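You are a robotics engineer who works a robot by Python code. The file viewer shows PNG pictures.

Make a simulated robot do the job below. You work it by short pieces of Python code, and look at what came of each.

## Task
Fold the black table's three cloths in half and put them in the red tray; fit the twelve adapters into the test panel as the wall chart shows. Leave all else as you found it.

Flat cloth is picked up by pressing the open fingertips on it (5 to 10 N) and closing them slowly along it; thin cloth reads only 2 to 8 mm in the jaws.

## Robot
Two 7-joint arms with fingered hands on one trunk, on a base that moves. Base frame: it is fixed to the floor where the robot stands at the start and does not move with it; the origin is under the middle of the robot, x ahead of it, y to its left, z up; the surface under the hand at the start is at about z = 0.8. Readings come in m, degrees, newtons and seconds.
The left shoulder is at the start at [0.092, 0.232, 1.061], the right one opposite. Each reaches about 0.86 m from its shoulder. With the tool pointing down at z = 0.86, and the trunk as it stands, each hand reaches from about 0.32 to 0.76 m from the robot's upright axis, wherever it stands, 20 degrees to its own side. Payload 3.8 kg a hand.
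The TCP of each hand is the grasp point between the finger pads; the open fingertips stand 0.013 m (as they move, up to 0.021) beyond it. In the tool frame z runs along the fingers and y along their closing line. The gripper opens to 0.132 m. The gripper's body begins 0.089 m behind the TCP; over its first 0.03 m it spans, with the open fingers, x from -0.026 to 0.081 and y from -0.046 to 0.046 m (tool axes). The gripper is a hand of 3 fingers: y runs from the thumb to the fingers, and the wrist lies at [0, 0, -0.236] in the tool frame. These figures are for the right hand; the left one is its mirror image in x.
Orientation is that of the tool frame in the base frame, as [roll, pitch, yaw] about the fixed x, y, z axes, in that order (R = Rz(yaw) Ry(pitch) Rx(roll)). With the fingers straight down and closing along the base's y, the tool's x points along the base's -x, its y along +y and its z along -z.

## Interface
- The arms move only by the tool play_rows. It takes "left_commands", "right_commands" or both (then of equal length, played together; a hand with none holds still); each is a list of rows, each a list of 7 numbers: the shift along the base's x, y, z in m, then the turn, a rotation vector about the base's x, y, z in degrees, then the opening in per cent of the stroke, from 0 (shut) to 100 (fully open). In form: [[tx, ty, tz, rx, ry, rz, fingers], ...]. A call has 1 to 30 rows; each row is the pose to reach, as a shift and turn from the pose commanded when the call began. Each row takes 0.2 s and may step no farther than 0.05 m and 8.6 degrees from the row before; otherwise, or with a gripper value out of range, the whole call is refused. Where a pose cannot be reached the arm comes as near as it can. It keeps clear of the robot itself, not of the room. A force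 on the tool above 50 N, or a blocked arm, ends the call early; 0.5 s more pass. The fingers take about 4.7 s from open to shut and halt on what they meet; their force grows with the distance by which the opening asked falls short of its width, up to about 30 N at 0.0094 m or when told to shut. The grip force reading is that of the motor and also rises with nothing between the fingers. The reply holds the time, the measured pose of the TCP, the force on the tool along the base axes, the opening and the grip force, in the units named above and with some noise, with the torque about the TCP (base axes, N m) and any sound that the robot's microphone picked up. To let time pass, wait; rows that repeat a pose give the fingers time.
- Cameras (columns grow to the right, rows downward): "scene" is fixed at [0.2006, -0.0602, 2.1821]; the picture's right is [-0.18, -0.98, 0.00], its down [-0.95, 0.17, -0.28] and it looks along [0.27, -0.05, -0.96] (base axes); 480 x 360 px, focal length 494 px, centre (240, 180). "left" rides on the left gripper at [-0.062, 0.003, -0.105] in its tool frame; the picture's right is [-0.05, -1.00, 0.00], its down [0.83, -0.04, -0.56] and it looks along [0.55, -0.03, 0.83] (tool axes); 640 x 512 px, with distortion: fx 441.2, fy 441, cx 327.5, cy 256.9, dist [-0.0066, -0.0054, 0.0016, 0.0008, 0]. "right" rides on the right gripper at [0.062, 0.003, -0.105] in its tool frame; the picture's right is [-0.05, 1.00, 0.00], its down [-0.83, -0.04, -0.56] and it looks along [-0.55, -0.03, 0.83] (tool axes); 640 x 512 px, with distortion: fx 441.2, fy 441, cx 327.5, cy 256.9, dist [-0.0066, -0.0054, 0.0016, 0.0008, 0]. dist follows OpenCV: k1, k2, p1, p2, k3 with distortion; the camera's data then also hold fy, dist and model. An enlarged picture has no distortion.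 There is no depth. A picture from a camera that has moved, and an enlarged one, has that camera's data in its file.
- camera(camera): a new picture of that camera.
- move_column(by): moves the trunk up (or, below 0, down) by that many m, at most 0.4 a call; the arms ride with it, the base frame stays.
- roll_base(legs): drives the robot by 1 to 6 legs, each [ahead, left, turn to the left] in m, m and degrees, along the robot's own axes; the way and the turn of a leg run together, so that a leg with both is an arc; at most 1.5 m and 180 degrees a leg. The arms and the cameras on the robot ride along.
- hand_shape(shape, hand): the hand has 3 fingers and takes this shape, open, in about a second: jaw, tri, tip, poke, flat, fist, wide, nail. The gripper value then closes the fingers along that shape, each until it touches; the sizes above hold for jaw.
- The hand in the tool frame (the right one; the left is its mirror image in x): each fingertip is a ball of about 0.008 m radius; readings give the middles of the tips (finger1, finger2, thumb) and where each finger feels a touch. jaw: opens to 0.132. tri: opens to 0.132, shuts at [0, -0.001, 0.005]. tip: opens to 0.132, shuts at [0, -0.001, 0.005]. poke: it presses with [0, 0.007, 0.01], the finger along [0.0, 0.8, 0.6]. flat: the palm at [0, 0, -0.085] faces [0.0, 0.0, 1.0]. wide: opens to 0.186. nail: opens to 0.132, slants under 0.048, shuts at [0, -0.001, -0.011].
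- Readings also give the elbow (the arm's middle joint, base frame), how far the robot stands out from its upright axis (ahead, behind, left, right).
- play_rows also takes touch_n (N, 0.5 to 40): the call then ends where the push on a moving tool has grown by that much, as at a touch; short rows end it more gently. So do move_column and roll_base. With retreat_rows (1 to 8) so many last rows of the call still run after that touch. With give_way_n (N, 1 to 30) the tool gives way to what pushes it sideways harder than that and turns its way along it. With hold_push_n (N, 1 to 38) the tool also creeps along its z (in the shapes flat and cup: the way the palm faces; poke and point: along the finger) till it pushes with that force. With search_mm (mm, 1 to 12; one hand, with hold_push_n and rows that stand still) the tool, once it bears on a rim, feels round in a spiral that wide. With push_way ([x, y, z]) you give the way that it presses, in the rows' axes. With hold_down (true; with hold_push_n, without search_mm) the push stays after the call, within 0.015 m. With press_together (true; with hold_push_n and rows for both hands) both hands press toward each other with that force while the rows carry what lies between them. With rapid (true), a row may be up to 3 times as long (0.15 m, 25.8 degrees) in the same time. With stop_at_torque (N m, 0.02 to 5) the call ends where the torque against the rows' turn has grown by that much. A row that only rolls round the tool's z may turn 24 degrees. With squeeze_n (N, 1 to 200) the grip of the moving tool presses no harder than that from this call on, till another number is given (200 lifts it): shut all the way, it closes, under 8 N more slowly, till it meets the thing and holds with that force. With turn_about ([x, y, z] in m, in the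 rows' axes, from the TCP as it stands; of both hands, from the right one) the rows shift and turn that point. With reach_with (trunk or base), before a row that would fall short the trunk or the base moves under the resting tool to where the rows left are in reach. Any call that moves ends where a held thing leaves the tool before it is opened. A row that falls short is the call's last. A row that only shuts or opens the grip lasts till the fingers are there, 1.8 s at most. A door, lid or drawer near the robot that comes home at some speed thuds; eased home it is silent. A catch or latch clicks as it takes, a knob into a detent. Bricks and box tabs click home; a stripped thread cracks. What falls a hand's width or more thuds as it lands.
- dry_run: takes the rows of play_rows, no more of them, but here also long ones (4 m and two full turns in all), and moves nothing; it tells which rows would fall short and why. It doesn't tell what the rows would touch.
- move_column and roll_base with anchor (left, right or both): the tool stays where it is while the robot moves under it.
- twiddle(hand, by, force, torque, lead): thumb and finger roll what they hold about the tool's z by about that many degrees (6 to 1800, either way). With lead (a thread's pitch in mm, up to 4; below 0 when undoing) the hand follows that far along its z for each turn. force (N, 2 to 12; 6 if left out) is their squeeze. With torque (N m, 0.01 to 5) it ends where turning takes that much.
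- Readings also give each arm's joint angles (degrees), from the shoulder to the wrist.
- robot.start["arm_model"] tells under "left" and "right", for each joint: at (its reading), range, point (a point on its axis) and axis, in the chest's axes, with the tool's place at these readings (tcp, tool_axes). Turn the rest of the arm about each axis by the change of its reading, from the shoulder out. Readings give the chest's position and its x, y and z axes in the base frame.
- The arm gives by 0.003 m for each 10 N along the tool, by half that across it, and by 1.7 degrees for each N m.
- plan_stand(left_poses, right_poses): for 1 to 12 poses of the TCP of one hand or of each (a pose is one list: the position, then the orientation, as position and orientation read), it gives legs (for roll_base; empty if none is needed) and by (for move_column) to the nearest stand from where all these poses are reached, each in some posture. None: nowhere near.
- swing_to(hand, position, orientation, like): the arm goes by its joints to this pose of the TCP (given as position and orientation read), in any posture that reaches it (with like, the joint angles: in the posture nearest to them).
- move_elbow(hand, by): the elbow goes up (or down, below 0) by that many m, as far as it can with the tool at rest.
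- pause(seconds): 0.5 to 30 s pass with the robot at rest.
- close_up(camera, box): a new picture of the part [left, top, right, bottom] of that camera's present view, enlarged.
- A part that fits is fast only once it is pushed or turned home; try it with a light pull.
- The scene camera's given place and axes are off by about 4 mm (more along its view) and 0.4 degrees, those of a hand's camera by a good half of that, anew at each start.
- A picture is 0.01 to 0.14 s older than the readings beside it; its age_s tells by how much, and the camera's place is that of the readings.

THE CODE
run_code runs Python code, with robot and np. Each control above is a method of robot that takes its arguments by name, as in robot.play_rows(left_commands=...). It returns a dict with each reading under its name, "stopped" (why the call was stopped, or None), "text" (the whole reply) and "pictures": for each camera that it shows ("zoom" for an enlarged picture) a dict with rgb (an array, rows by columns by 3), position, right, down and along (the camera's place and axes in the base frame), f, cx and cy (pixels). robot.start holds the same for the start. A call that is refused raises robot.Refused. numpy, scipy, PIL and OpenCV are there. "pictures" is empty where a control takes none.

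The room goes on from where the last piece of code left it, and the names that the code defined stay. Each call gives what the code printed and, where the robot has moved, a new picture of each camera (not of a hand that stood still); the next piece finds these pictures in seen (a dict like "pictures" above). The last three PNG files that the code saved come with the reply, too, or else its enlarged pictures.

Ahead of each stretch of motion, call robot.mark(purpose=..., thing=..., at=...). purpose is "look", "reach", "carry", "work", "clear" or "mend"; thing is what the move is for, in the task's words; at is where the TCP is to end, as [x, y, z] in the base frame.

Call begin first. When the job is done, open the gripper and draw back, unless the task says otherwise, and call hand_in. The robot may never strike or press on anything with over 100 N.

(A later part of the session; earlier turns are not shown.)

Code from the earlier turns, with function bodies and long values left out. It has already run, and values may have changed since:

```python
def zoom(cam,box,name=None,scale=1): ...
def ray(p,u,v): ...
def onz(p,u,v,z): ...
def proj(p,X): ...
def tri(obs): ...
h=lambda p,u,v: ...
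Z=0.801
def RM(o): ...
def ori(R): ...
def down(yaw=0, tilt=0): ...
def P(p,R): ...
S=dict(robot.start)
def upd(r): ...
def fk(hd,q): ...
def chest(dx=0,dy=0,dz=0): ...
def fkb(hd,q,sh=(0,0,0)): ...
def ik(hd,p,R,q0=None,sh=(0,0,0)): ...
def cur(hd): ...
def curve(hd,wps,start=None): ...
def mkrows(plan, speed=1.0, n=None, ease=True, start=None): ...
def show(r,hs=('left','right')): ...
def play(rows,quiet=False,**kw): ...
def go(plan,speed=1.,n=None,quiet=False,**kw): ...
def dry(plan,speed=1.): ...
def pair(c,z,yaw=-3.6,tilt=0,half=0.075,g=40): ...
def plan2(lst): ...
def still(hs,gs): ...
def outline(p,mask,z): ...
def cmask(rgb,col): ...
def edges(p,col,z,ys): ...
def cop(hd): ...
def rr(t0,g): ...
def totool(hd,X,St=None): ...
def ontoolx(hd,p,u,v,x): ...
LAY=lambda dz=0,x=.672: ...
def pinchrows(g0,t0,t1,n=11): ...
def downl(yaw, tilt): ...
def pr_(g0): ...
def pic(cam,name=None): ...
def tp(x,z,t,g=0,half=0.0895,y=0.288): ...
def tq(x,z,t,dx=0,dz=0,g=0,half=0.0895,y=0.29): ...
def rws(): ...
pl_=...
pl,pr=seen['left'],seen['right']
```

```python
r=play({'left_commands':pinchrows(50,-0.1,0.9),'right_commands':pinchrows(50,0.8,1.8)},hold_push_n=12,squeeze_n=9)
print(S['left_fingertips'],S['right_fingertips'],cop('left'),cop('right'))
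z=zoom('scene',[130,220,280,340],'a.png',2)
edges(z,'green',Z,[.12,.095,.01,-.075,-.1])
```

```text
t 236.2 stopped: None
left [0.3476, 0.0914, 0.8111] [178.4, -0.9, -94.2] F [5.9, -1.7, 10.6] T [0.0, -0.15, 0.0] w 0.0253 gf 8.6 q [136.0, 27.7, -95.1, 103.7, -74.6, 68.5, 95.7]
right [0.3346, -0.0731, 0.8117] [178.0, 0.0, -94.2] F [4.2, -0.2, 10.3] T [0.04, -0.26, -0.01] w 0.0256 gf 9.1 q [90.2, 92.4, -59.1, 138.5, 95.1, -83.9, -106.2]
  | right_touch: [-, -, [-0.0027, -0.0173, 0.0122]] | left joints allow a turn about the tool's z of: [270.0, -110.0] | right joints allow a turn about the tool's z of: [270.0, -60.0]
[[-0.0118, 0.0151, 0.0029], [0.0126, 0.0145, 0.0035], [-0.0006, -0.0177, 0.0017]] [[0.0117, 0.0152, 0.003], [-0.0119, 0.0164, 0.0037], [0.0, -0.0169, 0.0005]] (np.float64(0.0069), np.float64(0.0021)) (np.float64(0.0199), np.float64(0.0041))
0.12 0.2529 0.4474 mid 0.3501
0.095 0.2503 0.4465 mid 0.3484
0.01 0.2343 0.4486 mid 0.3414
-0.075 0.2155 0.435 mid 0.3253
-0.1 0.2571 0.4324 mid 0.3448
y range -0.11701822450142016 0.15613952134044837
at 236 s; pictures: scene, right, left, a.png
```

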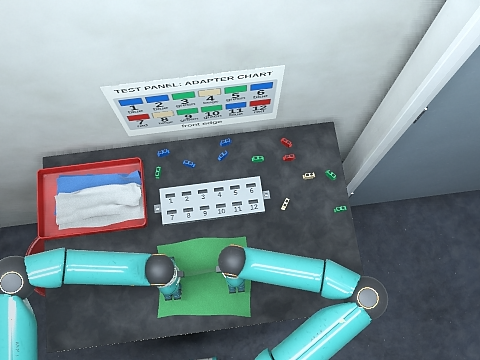

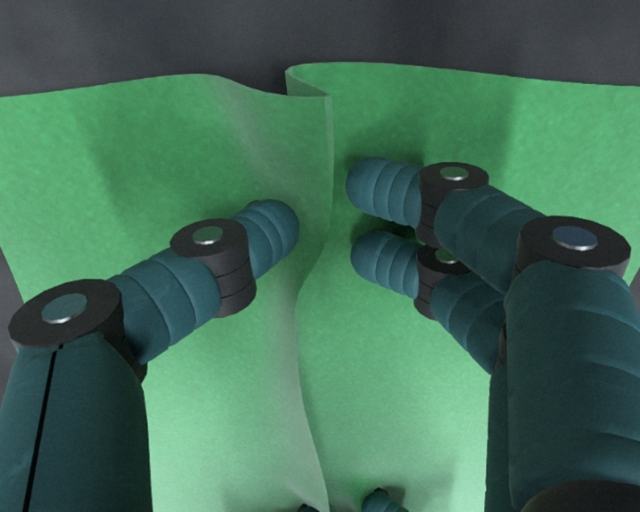

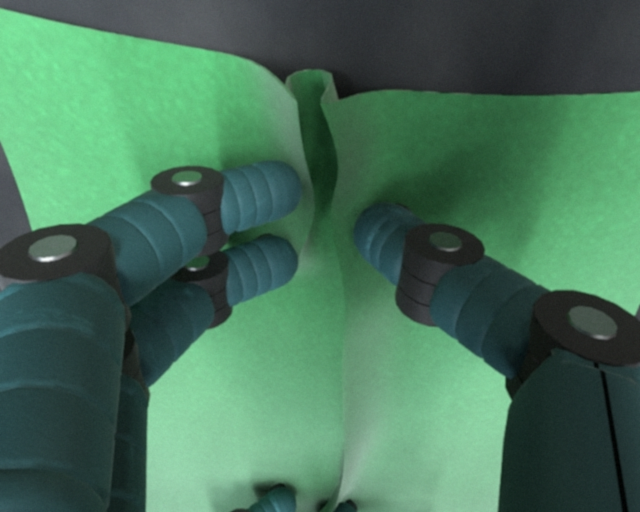

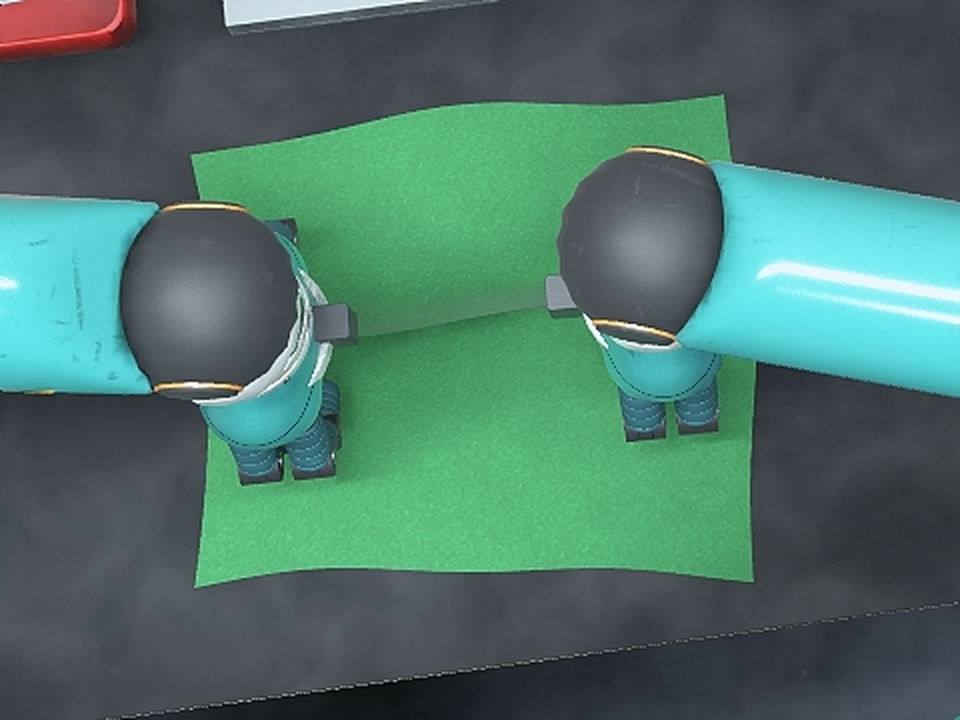

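```python
r=play({'right_commands':[[-.003,0,.001,0,0,0,20],[-.006,0,.002,0,0,0,20],[-.006,0,.001,0,-0.9,0,20]]})
print(S['right_fingertips'],cop('right'))
r=play(still(('right',),[20]*3),hold_push_n=9);print(cop('right'))
```

```text
t 239.2 stopped: None
right [0.3267, -0.0727, 0.813] [178.4, 0.1, -94.0] F [-0.3, 0.6, 12.0] T [0.03, -0.04, -0.02] w 0.0286 gf 0.1 q [89.9, 93.3, -58.8, 140.3, 95.1, -83.4, -105.4]
  | right_touch: [-, -, [-0.0023, -0.0231, 0.0133]] | right joints allow a turn about the tool's z of: [270.0, -60.0]
[[0.011, 0.0193, 0.0058], [-0.0117, 0.021, 0.0041], [0.0001, -0.0213, 0.0032]] (np.float64(0.0037), np.float64(0.0018))
t 240.4 stopped: None
right [0.3275, -0.073, 0.8122] [178.5, 0.0, -94.1] F [1.6, 0.4, 8.0] T [0.03, -0.1, -0.03] w 0.0218 gf 1.4 q [89.8, 93.3, -58.8, 140.3, 94.8, -83.3, -105.4]
  | right_touch: [-, -, [-0.0017, -0.0167, 0.0123]] | right joints allow a turn about the tool's z of: [270.0, -60.0]
(np.float64(0.0099), np.float64(0.0031))
at 240 s; pictures: scene, right, left
```

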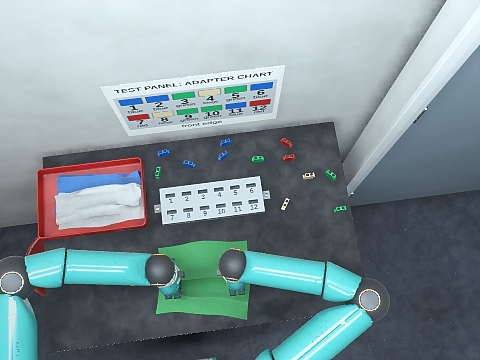

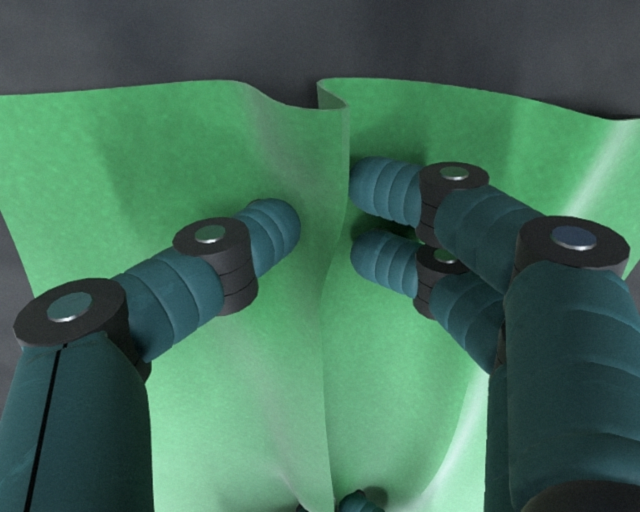

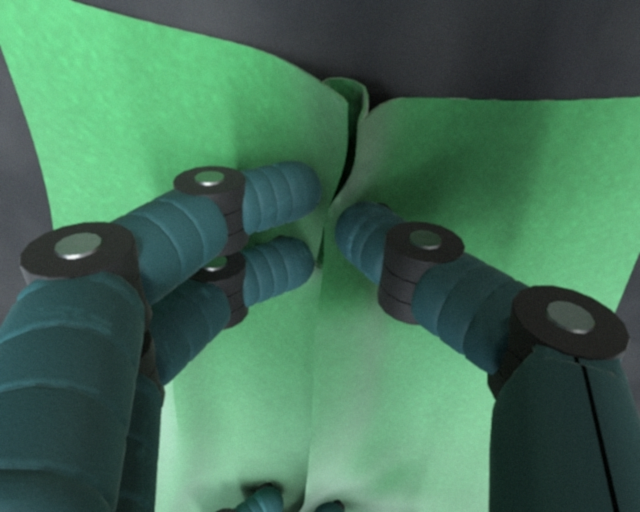

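```python
import inspect
print(S['text'] if 'text' in S else S.keys())
a=pic('left','l.png'); b=pic('right','r.png'); c=pic('scene','s.png')
```

```text
time_s: 240.4
left_position: [0.347, 0.0913, 0.8109]
left_orientation: [178.3, -0.8, -94.2]
left_ft_force: [5.1, -1.0, 10.6]
left_mean force: [5.03, -0.75, 10.92]
left_torque: [0.0, -0.16, 0.02]
left_gripper_width: 0.0134
left_gripper_force: 9.5
left_shape: jaw
left_fingertips: [[-0.012, 0.0092, 0.0036], [0.0112, 0.0094, 0.0031], [-0.0001, -0.0114, 0.0013]]
left_joint angles: [135.9, 27.6, -95.1, 103.6, -74.5, 68.5, 95.6]
left_elbow: [0.377, 0.3761, 1.1449]
right_position: [0.3275, -0.073, 0.8122]
right_orientation: [178.5, 0.0, -94.1]
right_ft_force: [1.6, 0.4, 8.0]
right_mean force: [1.6, 0.29, 7.71]
right_torque: [0.03, -0.1, -0.03]
right_gripper_width: 0.0218
right_gripper_force: 1.4
right_shape: jaw
right_fingertips: [[0.0123, 0.0144, 0.0048], [-0.0121, 0.0143, 0.003], [0.0009, -0.0159, 0.0018]]
right_touch: [-, -, [-0.0017, -0.0167, 0.0123]]
right_joint angles: [89.8, 93.3, -58.8, 140.3, 94.8, -83.3, -105.4]
right_elbow: [0.208, -0.343, 1.0831]
right joints allow a turn about the tool's z of: [270.0, -60.0]
trunk travel left (down, up): [-0.346, 0.136]
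robot x, y, heading: [-0.0272, 0.1828, 0.1]
stands out: [0.47, 0.28, 0.3, 0.59]
chest position: [0.0219, 0.1825, 1.0447]
chest axes: [[0.871, 0.0017, -0.4912], [-0.0022, 1.0, -0.0003], [0.4912, 0.0013, 0.871]]
at 240 s; pictures: l.png, r.png, s.png
```

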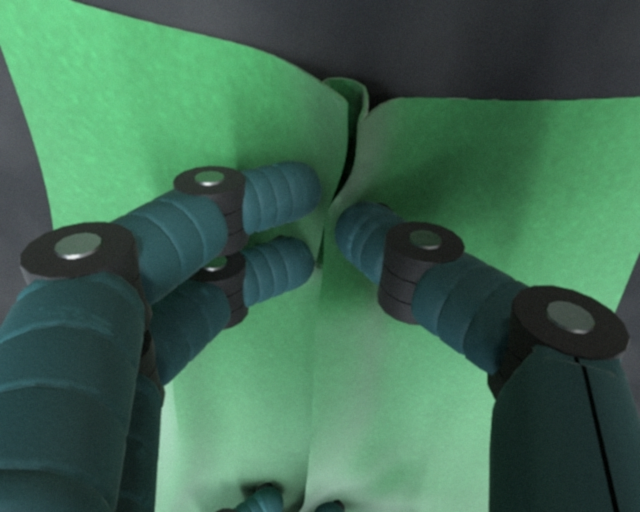

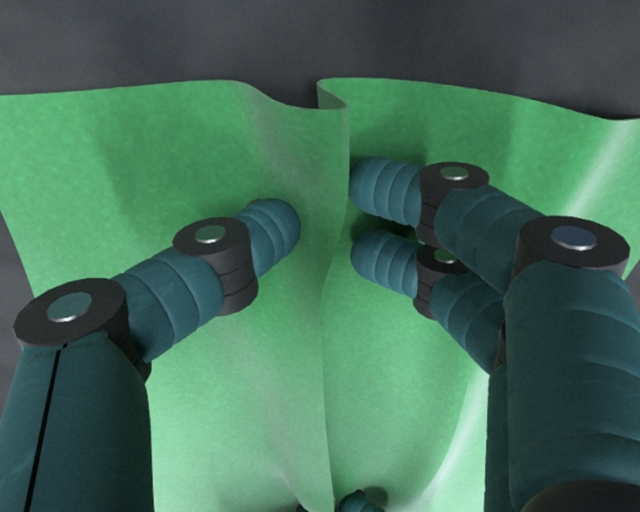

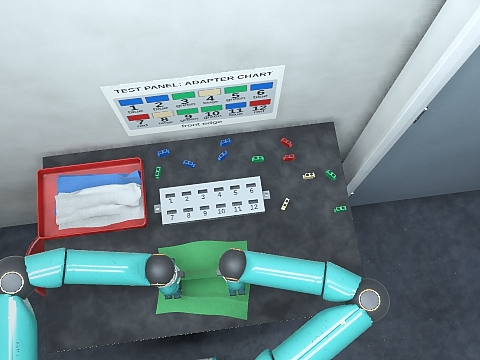

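```python
robot.mark(purpose='work',thing='green cloth',at=[0.3275,-0.073,0.812])
r=play(still(['right'],[14,8,3,0,0,0]),squeeze_n=13,hold_push_n=6)
print(S['right_fingertips'],S.get('right_touch'))
```

```text
t 242.2 stopped: None
right [0.3255, -0.0733, 0.8122] [178.0, -0.2, -94.1] F [-1.9, 0.3, 7.8] T [-0.07, 0.11, -0.03] w 0.0104 gf 12.8 q [89.9, 93.1, -58.9, 140.2, 95.2, -83.7, -105.3]
  | right joints allow a turn about the tool's z of: [270.0, -60.0]
[[0.0127, 0.0094, 0.0043], [-0.0115, 0.0086, 0.0025], [0.0001, -0.007, 0.0009]] [None, None, [-0.0017, -0.0167, 0.0123]]
at 242 s; pictures: scene, right
```

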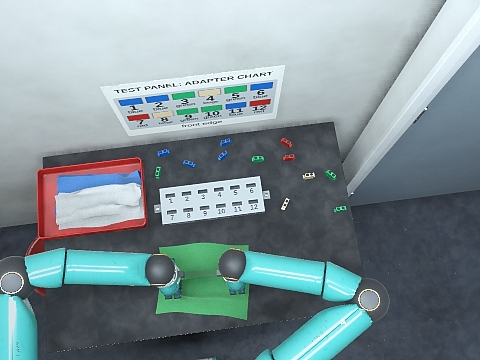

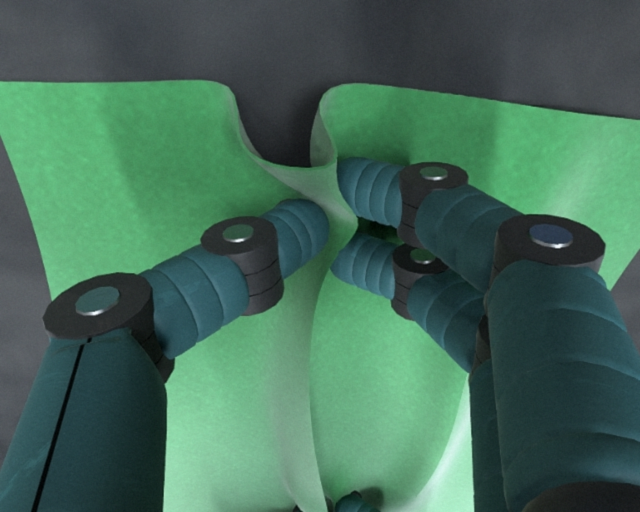

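```python
robot.mark(purpose='carry',thing='green cloth',at=[0.337,0.01,0.86])
rows=[[0,0,0,0,0,0,0]]+[[0,0,z,0,0,0,0] for z in (0.001,0.003,0.006,0.011,0.018,0.027,0.037,0.047)]
r=play({'left_commands':rows,'right_commands':rows},squeeze_n=15)
print(S['left_fingertips'],S['right_fingertips'])
```

```text
t 244.5 stopped: None
left [0.3441, 0.0927, 0.8541] [177.6, -0.5, -94.3] F [0.1, -0.2, 0.3] T [-0.01, 0.0, -0.01] w 0.0069 gf 14.8 q [139.0, 29.7, -91.4, 103.4, -69.6, 72.8, 94.0]
right [0.3262, -0.074, 0.8567] [178.1, -0.2, -94.1] F [0.0, 0.2, -0.2] T [0.02, -0.01, -0.01] w 0.0036 gf 15.1 q [94.7, 95.1, -54.4, 139.5, 103.4, -88.3, -106.3]
  | left joints allow a turn about the tool's z of: [270.0, -100.0] | right joints allow a turn about the tool's z of: [280.0, -60.0]
[[-0.0113, 0.006, 0.0032], [0.0115, 0.0087, 0.0031], [0.0002, -0.0074, 0.0017]] [[0.0124, 0.0062, 0.0038], [-0.0121, 0.0067, 0.0035], [0.0004, -0.0056, 0.0017]]
at 244 s; pictures: scene, right, left
```

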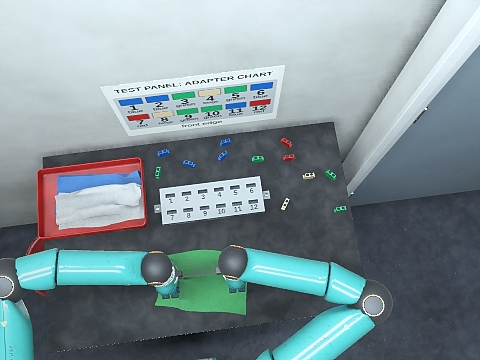

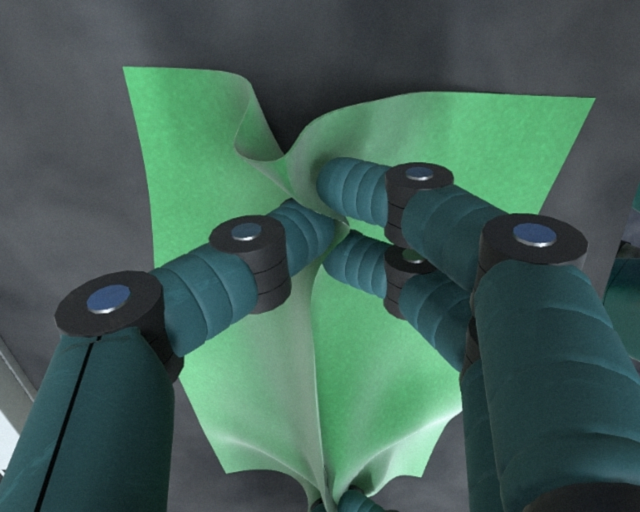

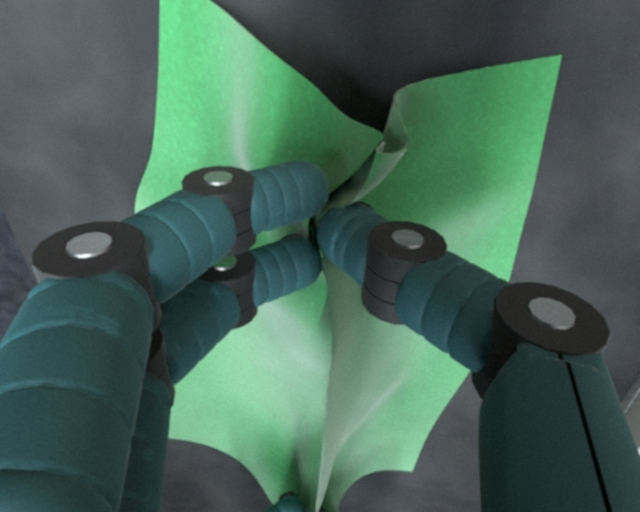

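```python
robot.mark(purpose='carry',thing='green cloth',at=[0.445,0.29,0.95])
H=0.083
wp=[pair((0.337,0.015),0.915,yaw=-5,half=H,g=0),pair((0.355,0.09),0.955,yaw=-4,half=H,g=0),pair((0.40,0.22),0.96,yaw=-3.3,half=H,g=0),pair((0.44,0.29),0.95,yaw=-3.3,half=H,g=0)]
pl=plan2(wp)
print(dry(pl))
r=go(pl,speed=0.5)
```

```text
11 every row is in reach
left fingertips at the last pose, as now bent (base frame): [[0.438, 0.385, 0.946], [0.436, 0.361, 0.946], [0.452, 0.372, 0.947]]
right fingertips at the last pose, as now bent (base frame): [[0.428, 0.196, 0.946], [0.43, 0.22, 0.946], [0.441, 0.207, 0.948]]
None
t 249.0 stopped: None
left [0.4447, 0.3731, 0.9487] [-180.0, 0.2, -93.5] F [0.2, -0.2, 0.8] T [0.01, 0.03, 0.02] w 0.0069 gf 15.2 q [137.7, 76.5, -88.6, 110.9, -67.3, 89.8, 59.1]
right [0.4356, 0.2075, 0.95] [-179.9, 0.2, -93.4] F [-0.3, 0.2, 0.0] T [-0.02, -0.04, -0.01] w 0.0036 gf 14.9 q [128.2, 39.0, -67.0, 94.0, 103.1, -100.4, -91.0]
  | left joints allow a turn about the tool's z of: [230.0, -120.0] | right joints allow a turn about the tool's z of: [290.0, -80.0]
at 249 s; pictures: scene, right, left
```

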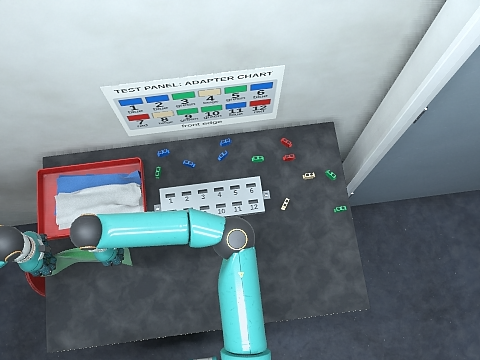

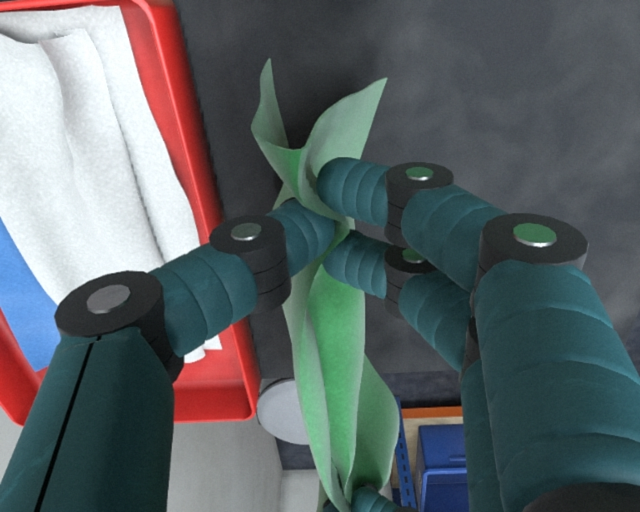

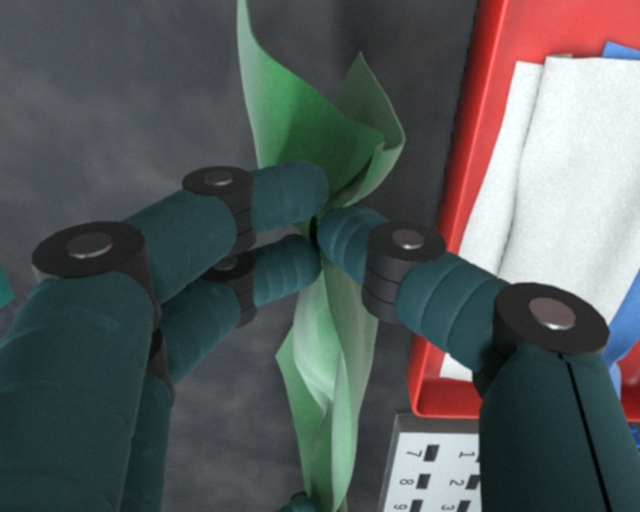

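```python
L=pic('left');R=pic('right')
print('near-right',tri([(L,276,356),(R,387,78)]))
print('near-left',tri([(L,242,-6),(R,398,402)]))
for nm,p,uv in (('far-left',L,(360,52)),('far-right',R,(269,58)),('near-right',R,(387,78)),('nl',L,(242,-6))):
    print(nm,[onz(p,*uv,z).round(3) for z in (0.83,0.84,0.85)])
# white corners
print('white',onz(L,516,62,0.81),onz(R,120,6,0.81),onz(L,439,376,0.81))
print('rim',onz(L,478,5,0.84),onz(L,409,400,0.84),onz(R,178,10,0.84),onz(R,258,410,0.84))
z=zoom('scene',[20,140,180,290],'z.png')
```

```text
near-right (array([0.405 , 0.1962, 0.8253]), [0.0003546199760178427, 0.0003546199760178273])
near-left (array([0.4076, 0.4248, 0.8401]), [0.0005068395592200606, 0.0005068395592199985])
far-left [array([0.459, 0.4  , 0.83 ]), array([0.458, 0.402, 0.84 ]), array([0.458, 0.403, 0.85 ])]
far-right [array([0.461, 0.18 , 0.83 ]), array([0.459, 0.178, 0.84 ]), array([0.458, 0.177, 0.85 ])]
near-right [array([0.406, 0.195, 0.83 ]), array([0.407, 0.193, 0.84 ]), array([0.408, 0.191, 0.85 ])]
nl [array([0.406, 0.424, 0.83 ]), array([0.408, 0.425, 0.84 ]), array([0.41 , 0.425, 0.85 ])]
white [0.5406 0.3922 0.81  ] [0.5312 0.1515 0.81  ] [0.5319 0.1565 0.81  ]
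rim [0.5075 0.42   0.84  ] [0.5023 0.1648 0.84  ] [0.4944 0.1551 0.84  ] [0.5136 0.423  0.84  ]
at 250 s; pictures: z.png
```

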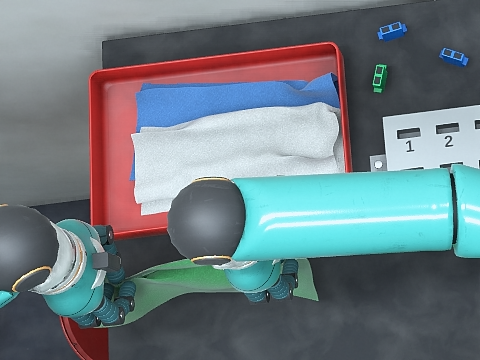

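```python
robot.mark(purpose='carry',thing='green cloth',at=[0.625,0.275,0.862])
wp=[tp(0.50,0.925,4,half=H,y=0.283),tp(0.545,0.895,9,half=H,y=0.279),tp(0.59,0.875,13,half=H,y=0.276),tp(0.62,0.864,15,half=H,y=0.274)]
pl=plan2(wp)
print(dry(pl))
r=go(pl,speed=0.35)
z=zoom('scene',[20,140,180,290],'z.png')
```

```text
7 every row is in reach
left fingertips at the last pose, as now bent (base frame): [[0.619, 0.369, 0.86], [0.618, 0.345, 0.86], [0.632, 0.356, 0.864]]
right fingertips at the last pose, as now bent (base frame): [[0.609, 0.179, 0.859], [0.611, 0.203, 0.859], [0.621, 0.191, 0.864]]
None
t 253.1 stopped: None
left [0.6243, 0.356, 0.864] [-165.2, 0.5, -93.1] F [0.0, -0.6, 0.5] T [0.04, 0.04, 0.03] w 0.0067 gf 15.0 q [126.0, 60.2, -92.7, 84.1, -86.3, 71.9, 48.3]
right [0.6143, 0.1913, 0.8635] [-165.3, 0.6, -93.2] F [-0.5, 0.3, 0.0] T [0.01, -0.08, -0.01] w 0.0036 gf 15.1 q [120.5, 33.0, -74.2, 69.3, 80.1, -86.2, -113.8]
  | left joints allow a turn about the tool's z of: [220.0, -120.0] | right joints allow a turn about the tool's z of: [290.0, -50.0]
at 253 s; pictures: scene, right, left, z.png
```

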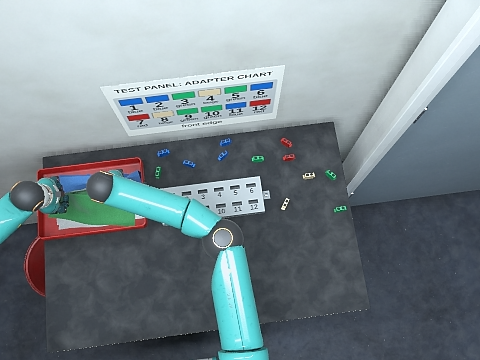

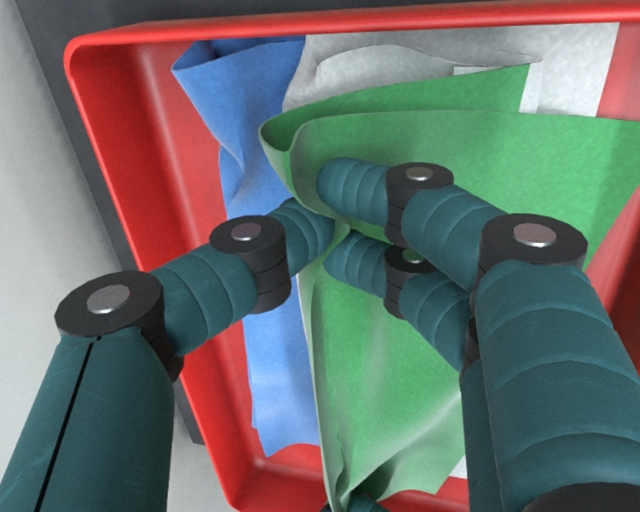

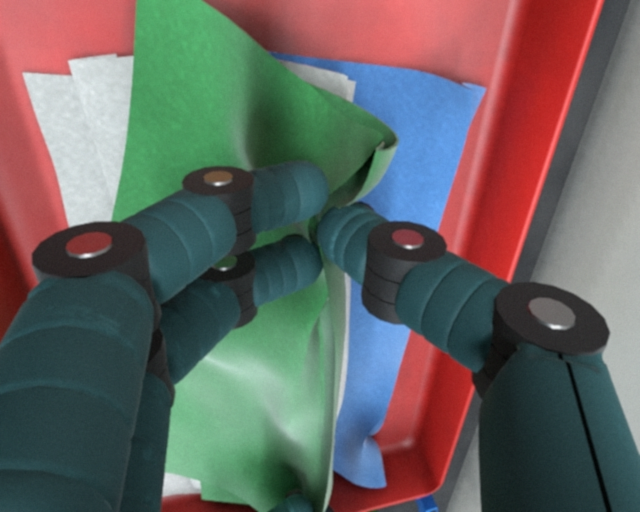

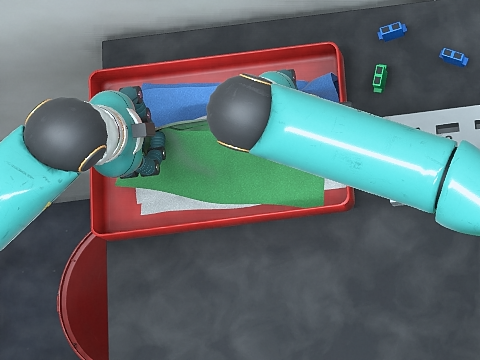

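```python
L=pic('left');R=pic('right')
print('low right',[onz(R,531,65,z).round(3) for z in (0.815,0.825)], tri([(R,531,65),(L,202,499)]))
print('top left',[onz(z_,116,185,zz).round(3) for z_ in [z] for zz in (0.81,0.825)], onz(R,436,493,0.815))
print('top right',[onz(z,324,207,zz).round(3) for zz in (0.82,0.835)])
print('fold ends',onz(R,259,132,0.85),onz(L,397,143,0.85))
z1=zoom('left',[60,0,460,320],'zl.png');z2=zoom('right',[280,256,600,512],'zr.png');z3=zoom('scene',[40,165,150,245],'zs.png',2)
```

```text
low right [array([0.562, 0.16 , 0.815]), array([0.564, 0.158, 0.825])] (array([0.5612, 0.1599, 0.818 ]), [0.001554104059443705, 0.0015541040594433948])
top left [array([0.58 , 0.423, 0.81 ]), array([0.575, 0.417, 0.825])] [0.5833 0.4023 0.815 ]
top right [array([0.508, 0.183, 0.82 ]), array([0.505, 0.18 , 0.835])]
fold ends [0.6361 0.1669 0.85  ] [0.6479 0.3741 0.85  ]
at 253 s; pictures: zl.png, zr.png, zs.png
```

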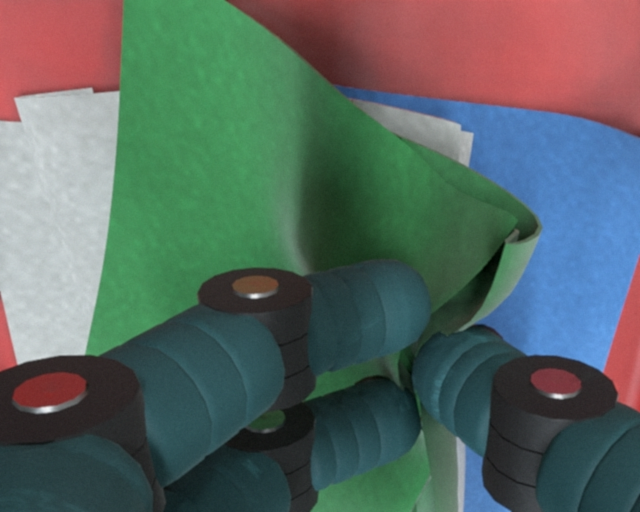

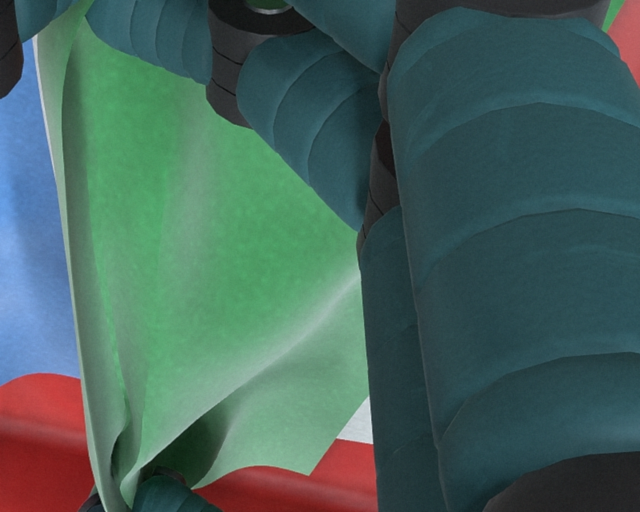

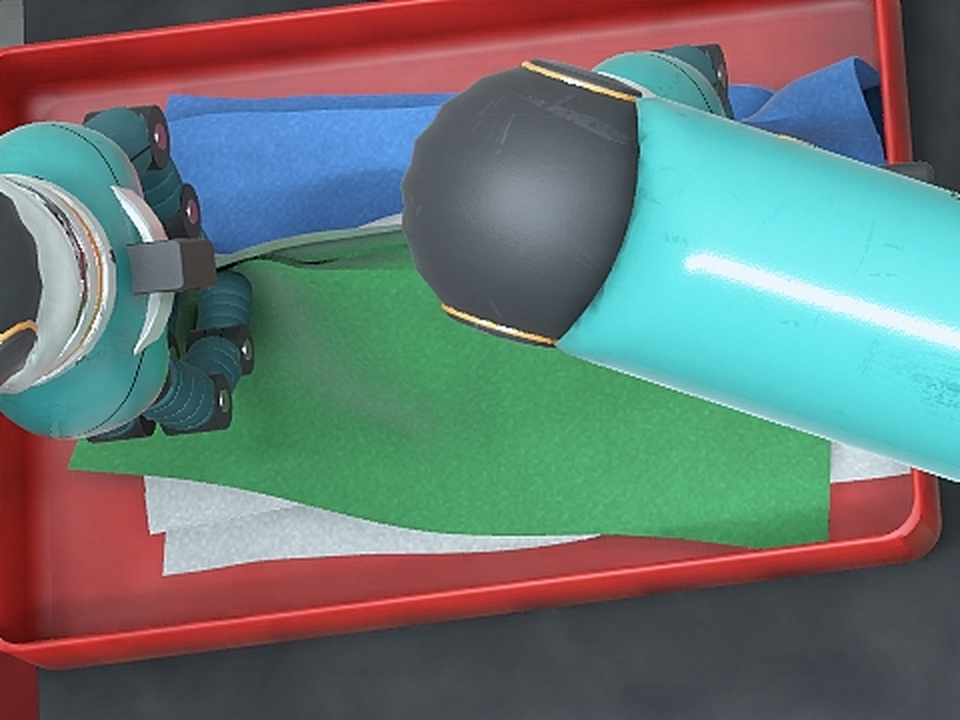

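```python
robot.mark(purpose='carry',thing='green cloth',at=[0.66,0.273,0.843])
wp=[pair((0.643,0.273),0.854,yaw=-0.5,tilt=15,half=H,g=0),pair((0.660,0.273),0.843,yaw=1.5,tilt=15,half=H,g=0)]
pl=plan2(wp)
print(dry(pl))
r=go(pl,speed=0.25)
z3=zoom('scene',[40,155,150,235],'zs.png',2)
```

```text
3 every row is in reach
left fingertips at the last pose, as now bent (base frame): [[0.652, 0.368, 0.839], [0.653, 0.344, 0.839], [0.666, 0.357, 0.843]]
right fingertips at the last pose, as now bent (base frame): [[0.658, 0.177, 0.838], [0.657, 0.201, 0.838], [0.669, 0.19, 0.843]]
None
t 254.8 stopped: None
left [0.658, 0.3565, 0.8429] [-165.2, -0.2, -88.7] F [0.3, -1.7, 0.6] T [0.02, 0.09, 0.02] w 0.0067 gf 14.7 q [123.3, 54.7, -92.7, 73.5, -86.2, 70.6, 47.4]
right [0.6624, 0.1896, 0.8435] [-164.9, -0.2, -88.4] F [-0.6, 1.5, 0.1] T [0.01, -0.07, 0.0] w 0.0036 gf 15.2 q [119.7, 26.6, -74.4, 52.0, 79.1, -82.1, -129.5]
  | left joints allow a turn about the tool's z of: [220.0, -120.0] | right joints allow a turn about the tool's z of: [300.0, -40.0]
at 255 s; pictures: scene, right, left, zs.png
```

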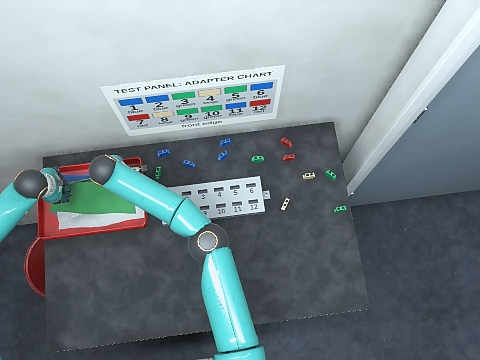

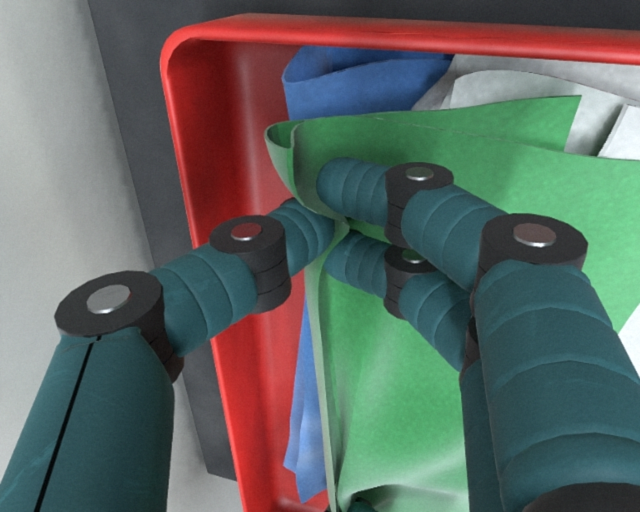

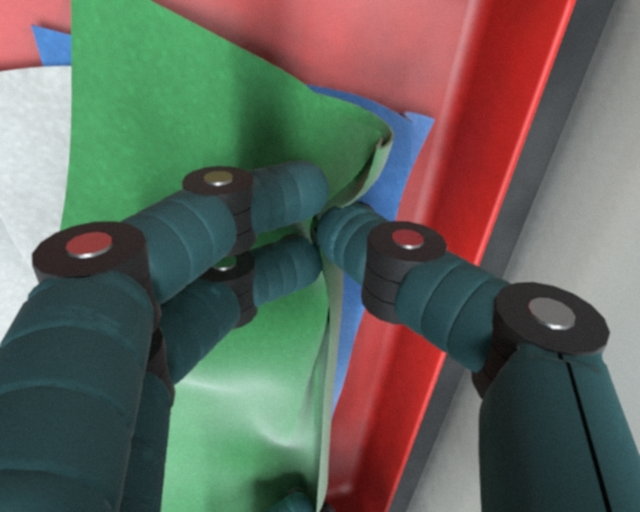

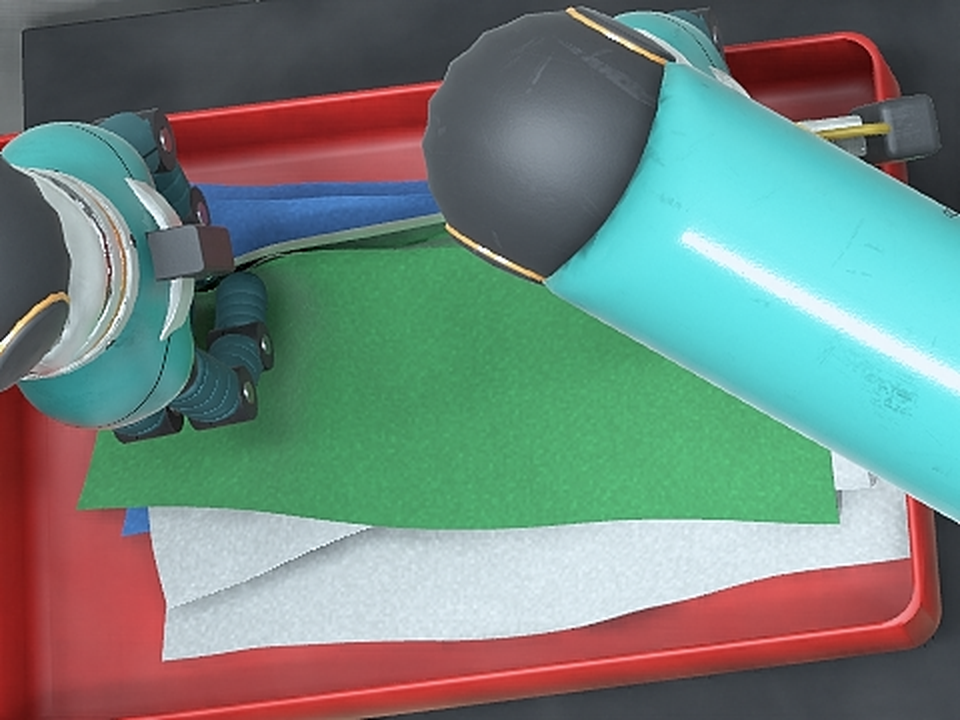

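```python
L=pic('left');R=pic('right')
def hz(p,u,v,z): return (onz(p,u/2,v/2,z)+[0.004,-0.005,0]).round(3)
print('green TL',hz(z3,78,508,0.812),'TR',hz(z3,839,523,0.82),'LR',onz(R,581,95,0.82).round(3))
print('white LL',hz(z3,163,660,0.807),'UL',hz(z3,168,608,0.81),'LR',hz(z3,910,557,0.807),'UR?',hz(z3,870,490,0.815),hz(z3,878,482,0.815))
print('blue',hz(z3,122,535,0.807))
z1=zoom('right',[400,20,640,212],'zr.png');z2=zoom('left',[200,40,460,248],'zl.png')
```

```text
green TL [0.597 0.414 0.812] TR [0.547 0.17  0.82 ] LR [0.604 0.156 0.82 ]
white LL [0.544 0.392 0.807] UL [0.56  0.389 0.81 ] LR [0.535 0.151 0.807] UR? [0.557 0.16  0.815] [0.56  0.157 0.815]
blue [0.587 0.402 0.807]
at 255 s; pictures: zr.png, zl.png
```

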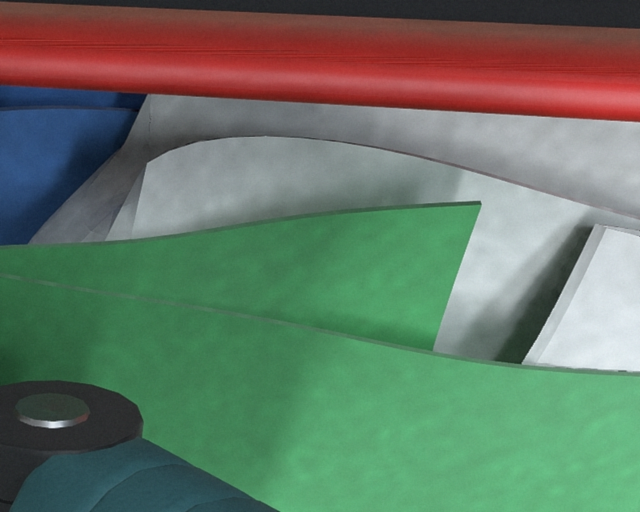

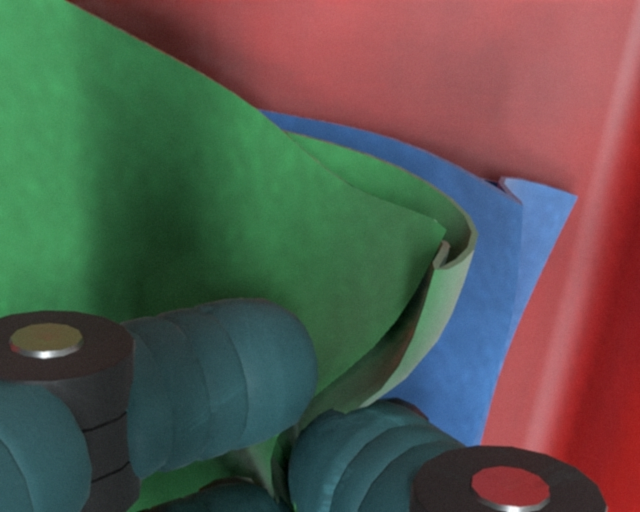

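```python
robot.mark(purpose='mend',thing='green cloth',at=[0.695,0.272,0.975])
H=0.0825
wp=[pair((0.638,0.273),0.878,yaw=0,tilt=15,half=H,g=0),pair((0.612,0.274),0.925,yaw=-2,tilt=16,half=H,g=0),pair((0.618,0.274),0.968,yaw=-3.3,tilt=19,half=H,g=0),pair((0.66,0.273),0.982,yaw=-3.3,tilt=23,half=H,g=0),pair((0.695,0.272),0.975,yaw=-3.3,tilt=26,half=H,g=0)]
pl=plan2(wp)
print(dry(pl))
r=go(pl,speed=0.4)
z3=zoom('scene',[40,155,150,235],'zs.png',2)
```

```text
7 every row is in reach
left fingertips at the last pose, as now bent (base frame): [[0.696, 0.367, 0.97], [0.694, 0.343, 0.969], [0.707, 0.354, 0.977]]
right fingertips at the last pose, as now bent (base frame): [[0.686, 0.178, 0.969], [0.687, 0.202, 0.969], [0.697, 0.189, 0.976]]
None
t 258.3 stopped: None
left [0.7003, 0.3544, 0.9751] [-153.9, 1.3, -92.9] F [-0.1, -0.9, 0.8] T [0.04, 0.08, 0.05] w 0.0067 gf 15.1 q [132.8, 55.1, -89.3, 68.1, -88.5, 73.7, 39.7]
right [0.6906, 0.1895, 0.9747] [-154.2, 1.3, -93.1] F [-0.7, 0.5, 0.0] T [0.01, -0.1, 0.0] w 0.0035 gf 15.1 q [130.5, 28.5, -73.4, 50.3, 77.3, -84.4, -125.9]
  | left joints allow a turn about the tool's z of: [210.0, -130.0] | right joints allow a turn about the tool's z of: [300.0, -40.0]
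at 258 s; pictures: scene, right, left, zs.png
```

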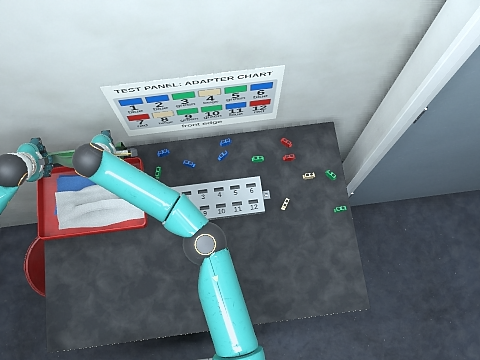

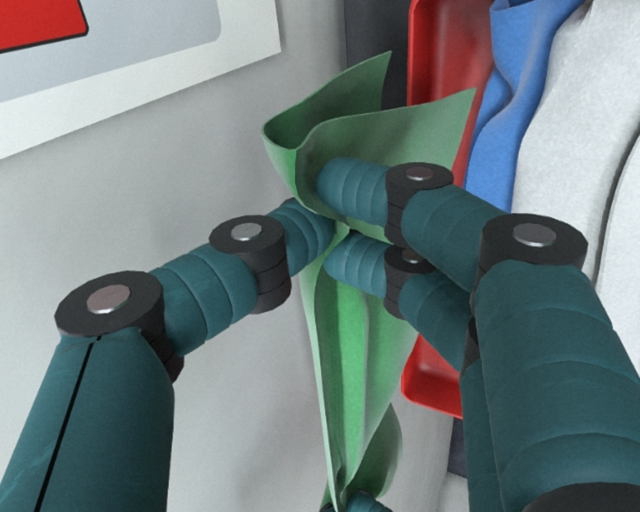

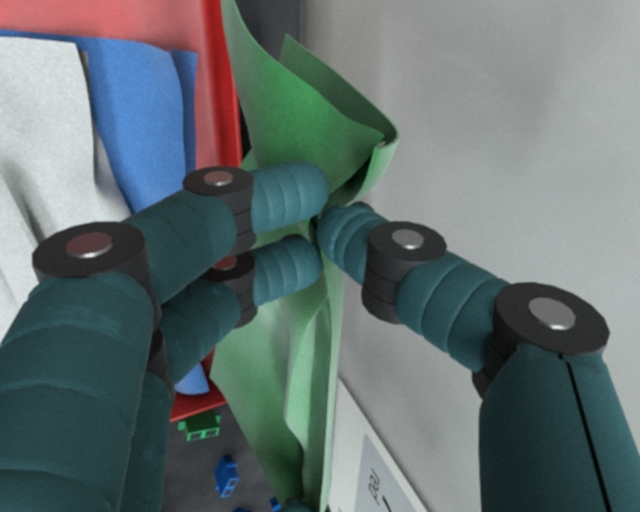

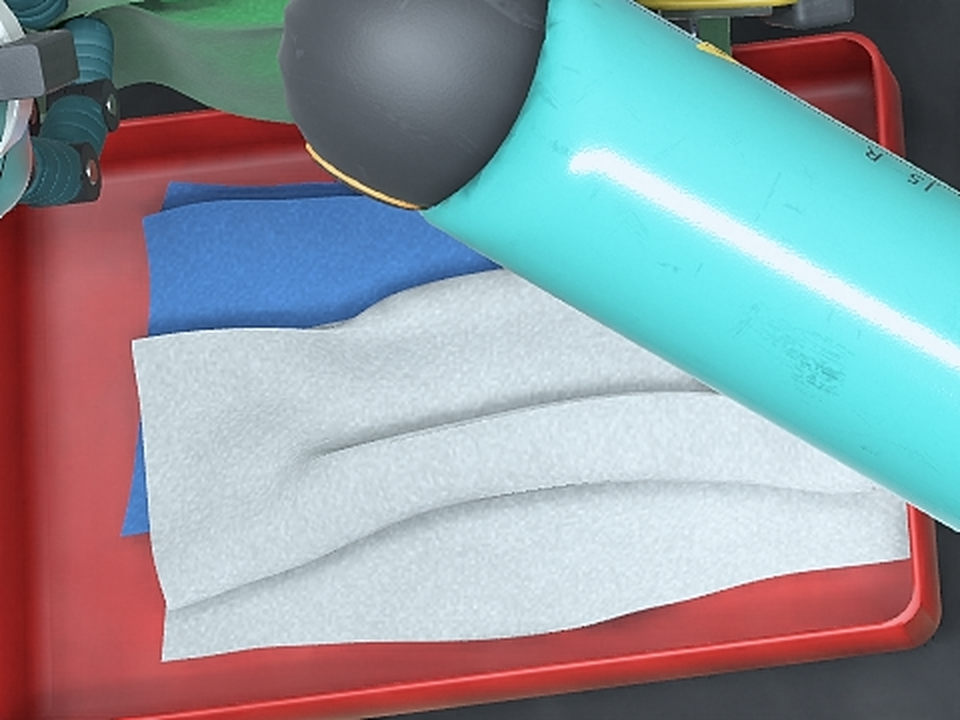

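```python
L=pic('left');R=pic('right')
print('near-right',tri([(L,211,374),(R,476,88)]))
print('far-right',[onz(R,391,51,z).round(3) for z in (0.86,0.87,0.88,0.89)])
print('far-left',[onz(L,287,34,z).round(3) for z in (0.86,0.87,0.88)])
print('pleat',[hz(z3,*uv,0.82) for uv in ((310,455),(500,410),(700,392),(400,520),(600,483),(850,492))])
print('fold',[hz(z3,*uv,0.82) for uv in ((133,340),(320,328),(500,270))])
z1=zoom('right',[400,0,640,300],'zr.png');z2=zoom('left',[0,10,280,330],'zl.png')
```

```text
near-right (array([0.6733, 0.1824, 0.8499]), [0.0016386244254963528, 0.0016386244254966102])
far-right [array([0.712, 0.164, 0.86 ]), array([0.708, 0.162, 0.87 ]), array([0.705, 0.16 , 0.88 ]), array([0.701, 0.158, 0.89 ])]
far-left [array([0.735, 0.389, 0.86 ]), array([0.731, 0.391, 0.87 ]), array([0.727, 0.392, 0.88 ])]
pleat [array([0.6  , 0.336, 0.82 ]), array([0.604, 0.274, 0.82 ]), array([0.598, 0.21 , 0.82 ]), array([0.573, 0.309, 0.82 ]), array([0.574, 0.245, 0.82 ]), array([0.557, 0.166, 0.82 ])]
fold [array([0.648, 0.39 , 0.82 ]), array([0.642, 0.329, 0.82 ]), array([0.651, 0.27 , 0.82 ])]
at 259 s; pictures: zr.png, zl.png
```

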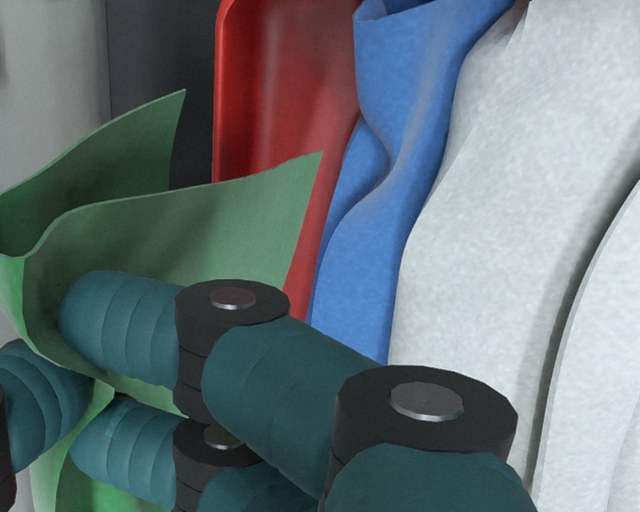

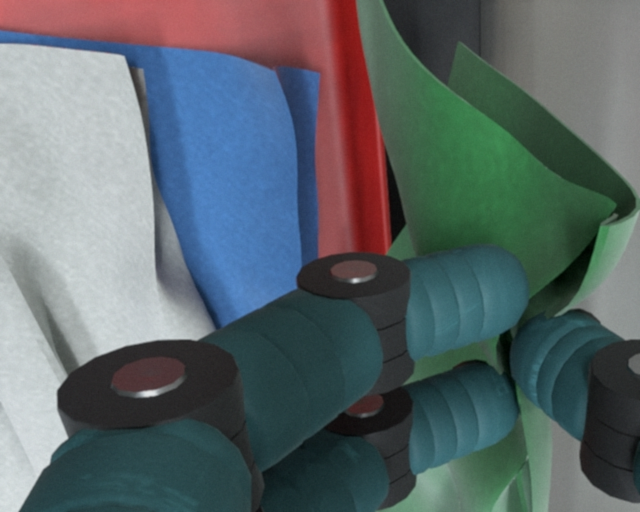

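```python
robot.mark(purpose='mend',thing='white cloth',at=[0.525,0.274,0.895])
wp=[tp(0.655,0.962,22,half=H,y=0.272),tp(0.625,0.928,20,half=H,y=0.272),tp(0.585,0.903,18,half=H,y=0.273),tp(0.525,0.893,16,half=H,y=0.274)]
pl=plan2(wp)
r=go(pl,speed=0.3)
z3=zoom('scene',[40,155,150,235],'zs.png',2)
```

```text
t 263.1 stopped: None
left [0.5296, 0.3571, 0.8937] [-163.9, 1.1, -92.9] F [0.1, -0.4, 0.7] T [0.03, 0.07, 0.03] w 0.0067 gf 15.3 q [131.5, 71.5, -92.8, 109.9, -88.5, 74.7, 63.9]
right [0.5202, 0.1914, 0.893] [-163.9, 1.2, -93.2] F [-0.1, 0.1, -0.1] T [0.02, -0.02, -0.01] w 0.0035 gf 15.5 q [122.9, 41.3, -73.6, 96.1, 82.5, -90.3, -94.6]
  | left joints allow a turn about the tool's z of: [230.0, -110.0] | right joints allow a turn about the tool's z of: [270.0, -70.0]
at 263 s; pictures: scene, right, left, zs.png
```

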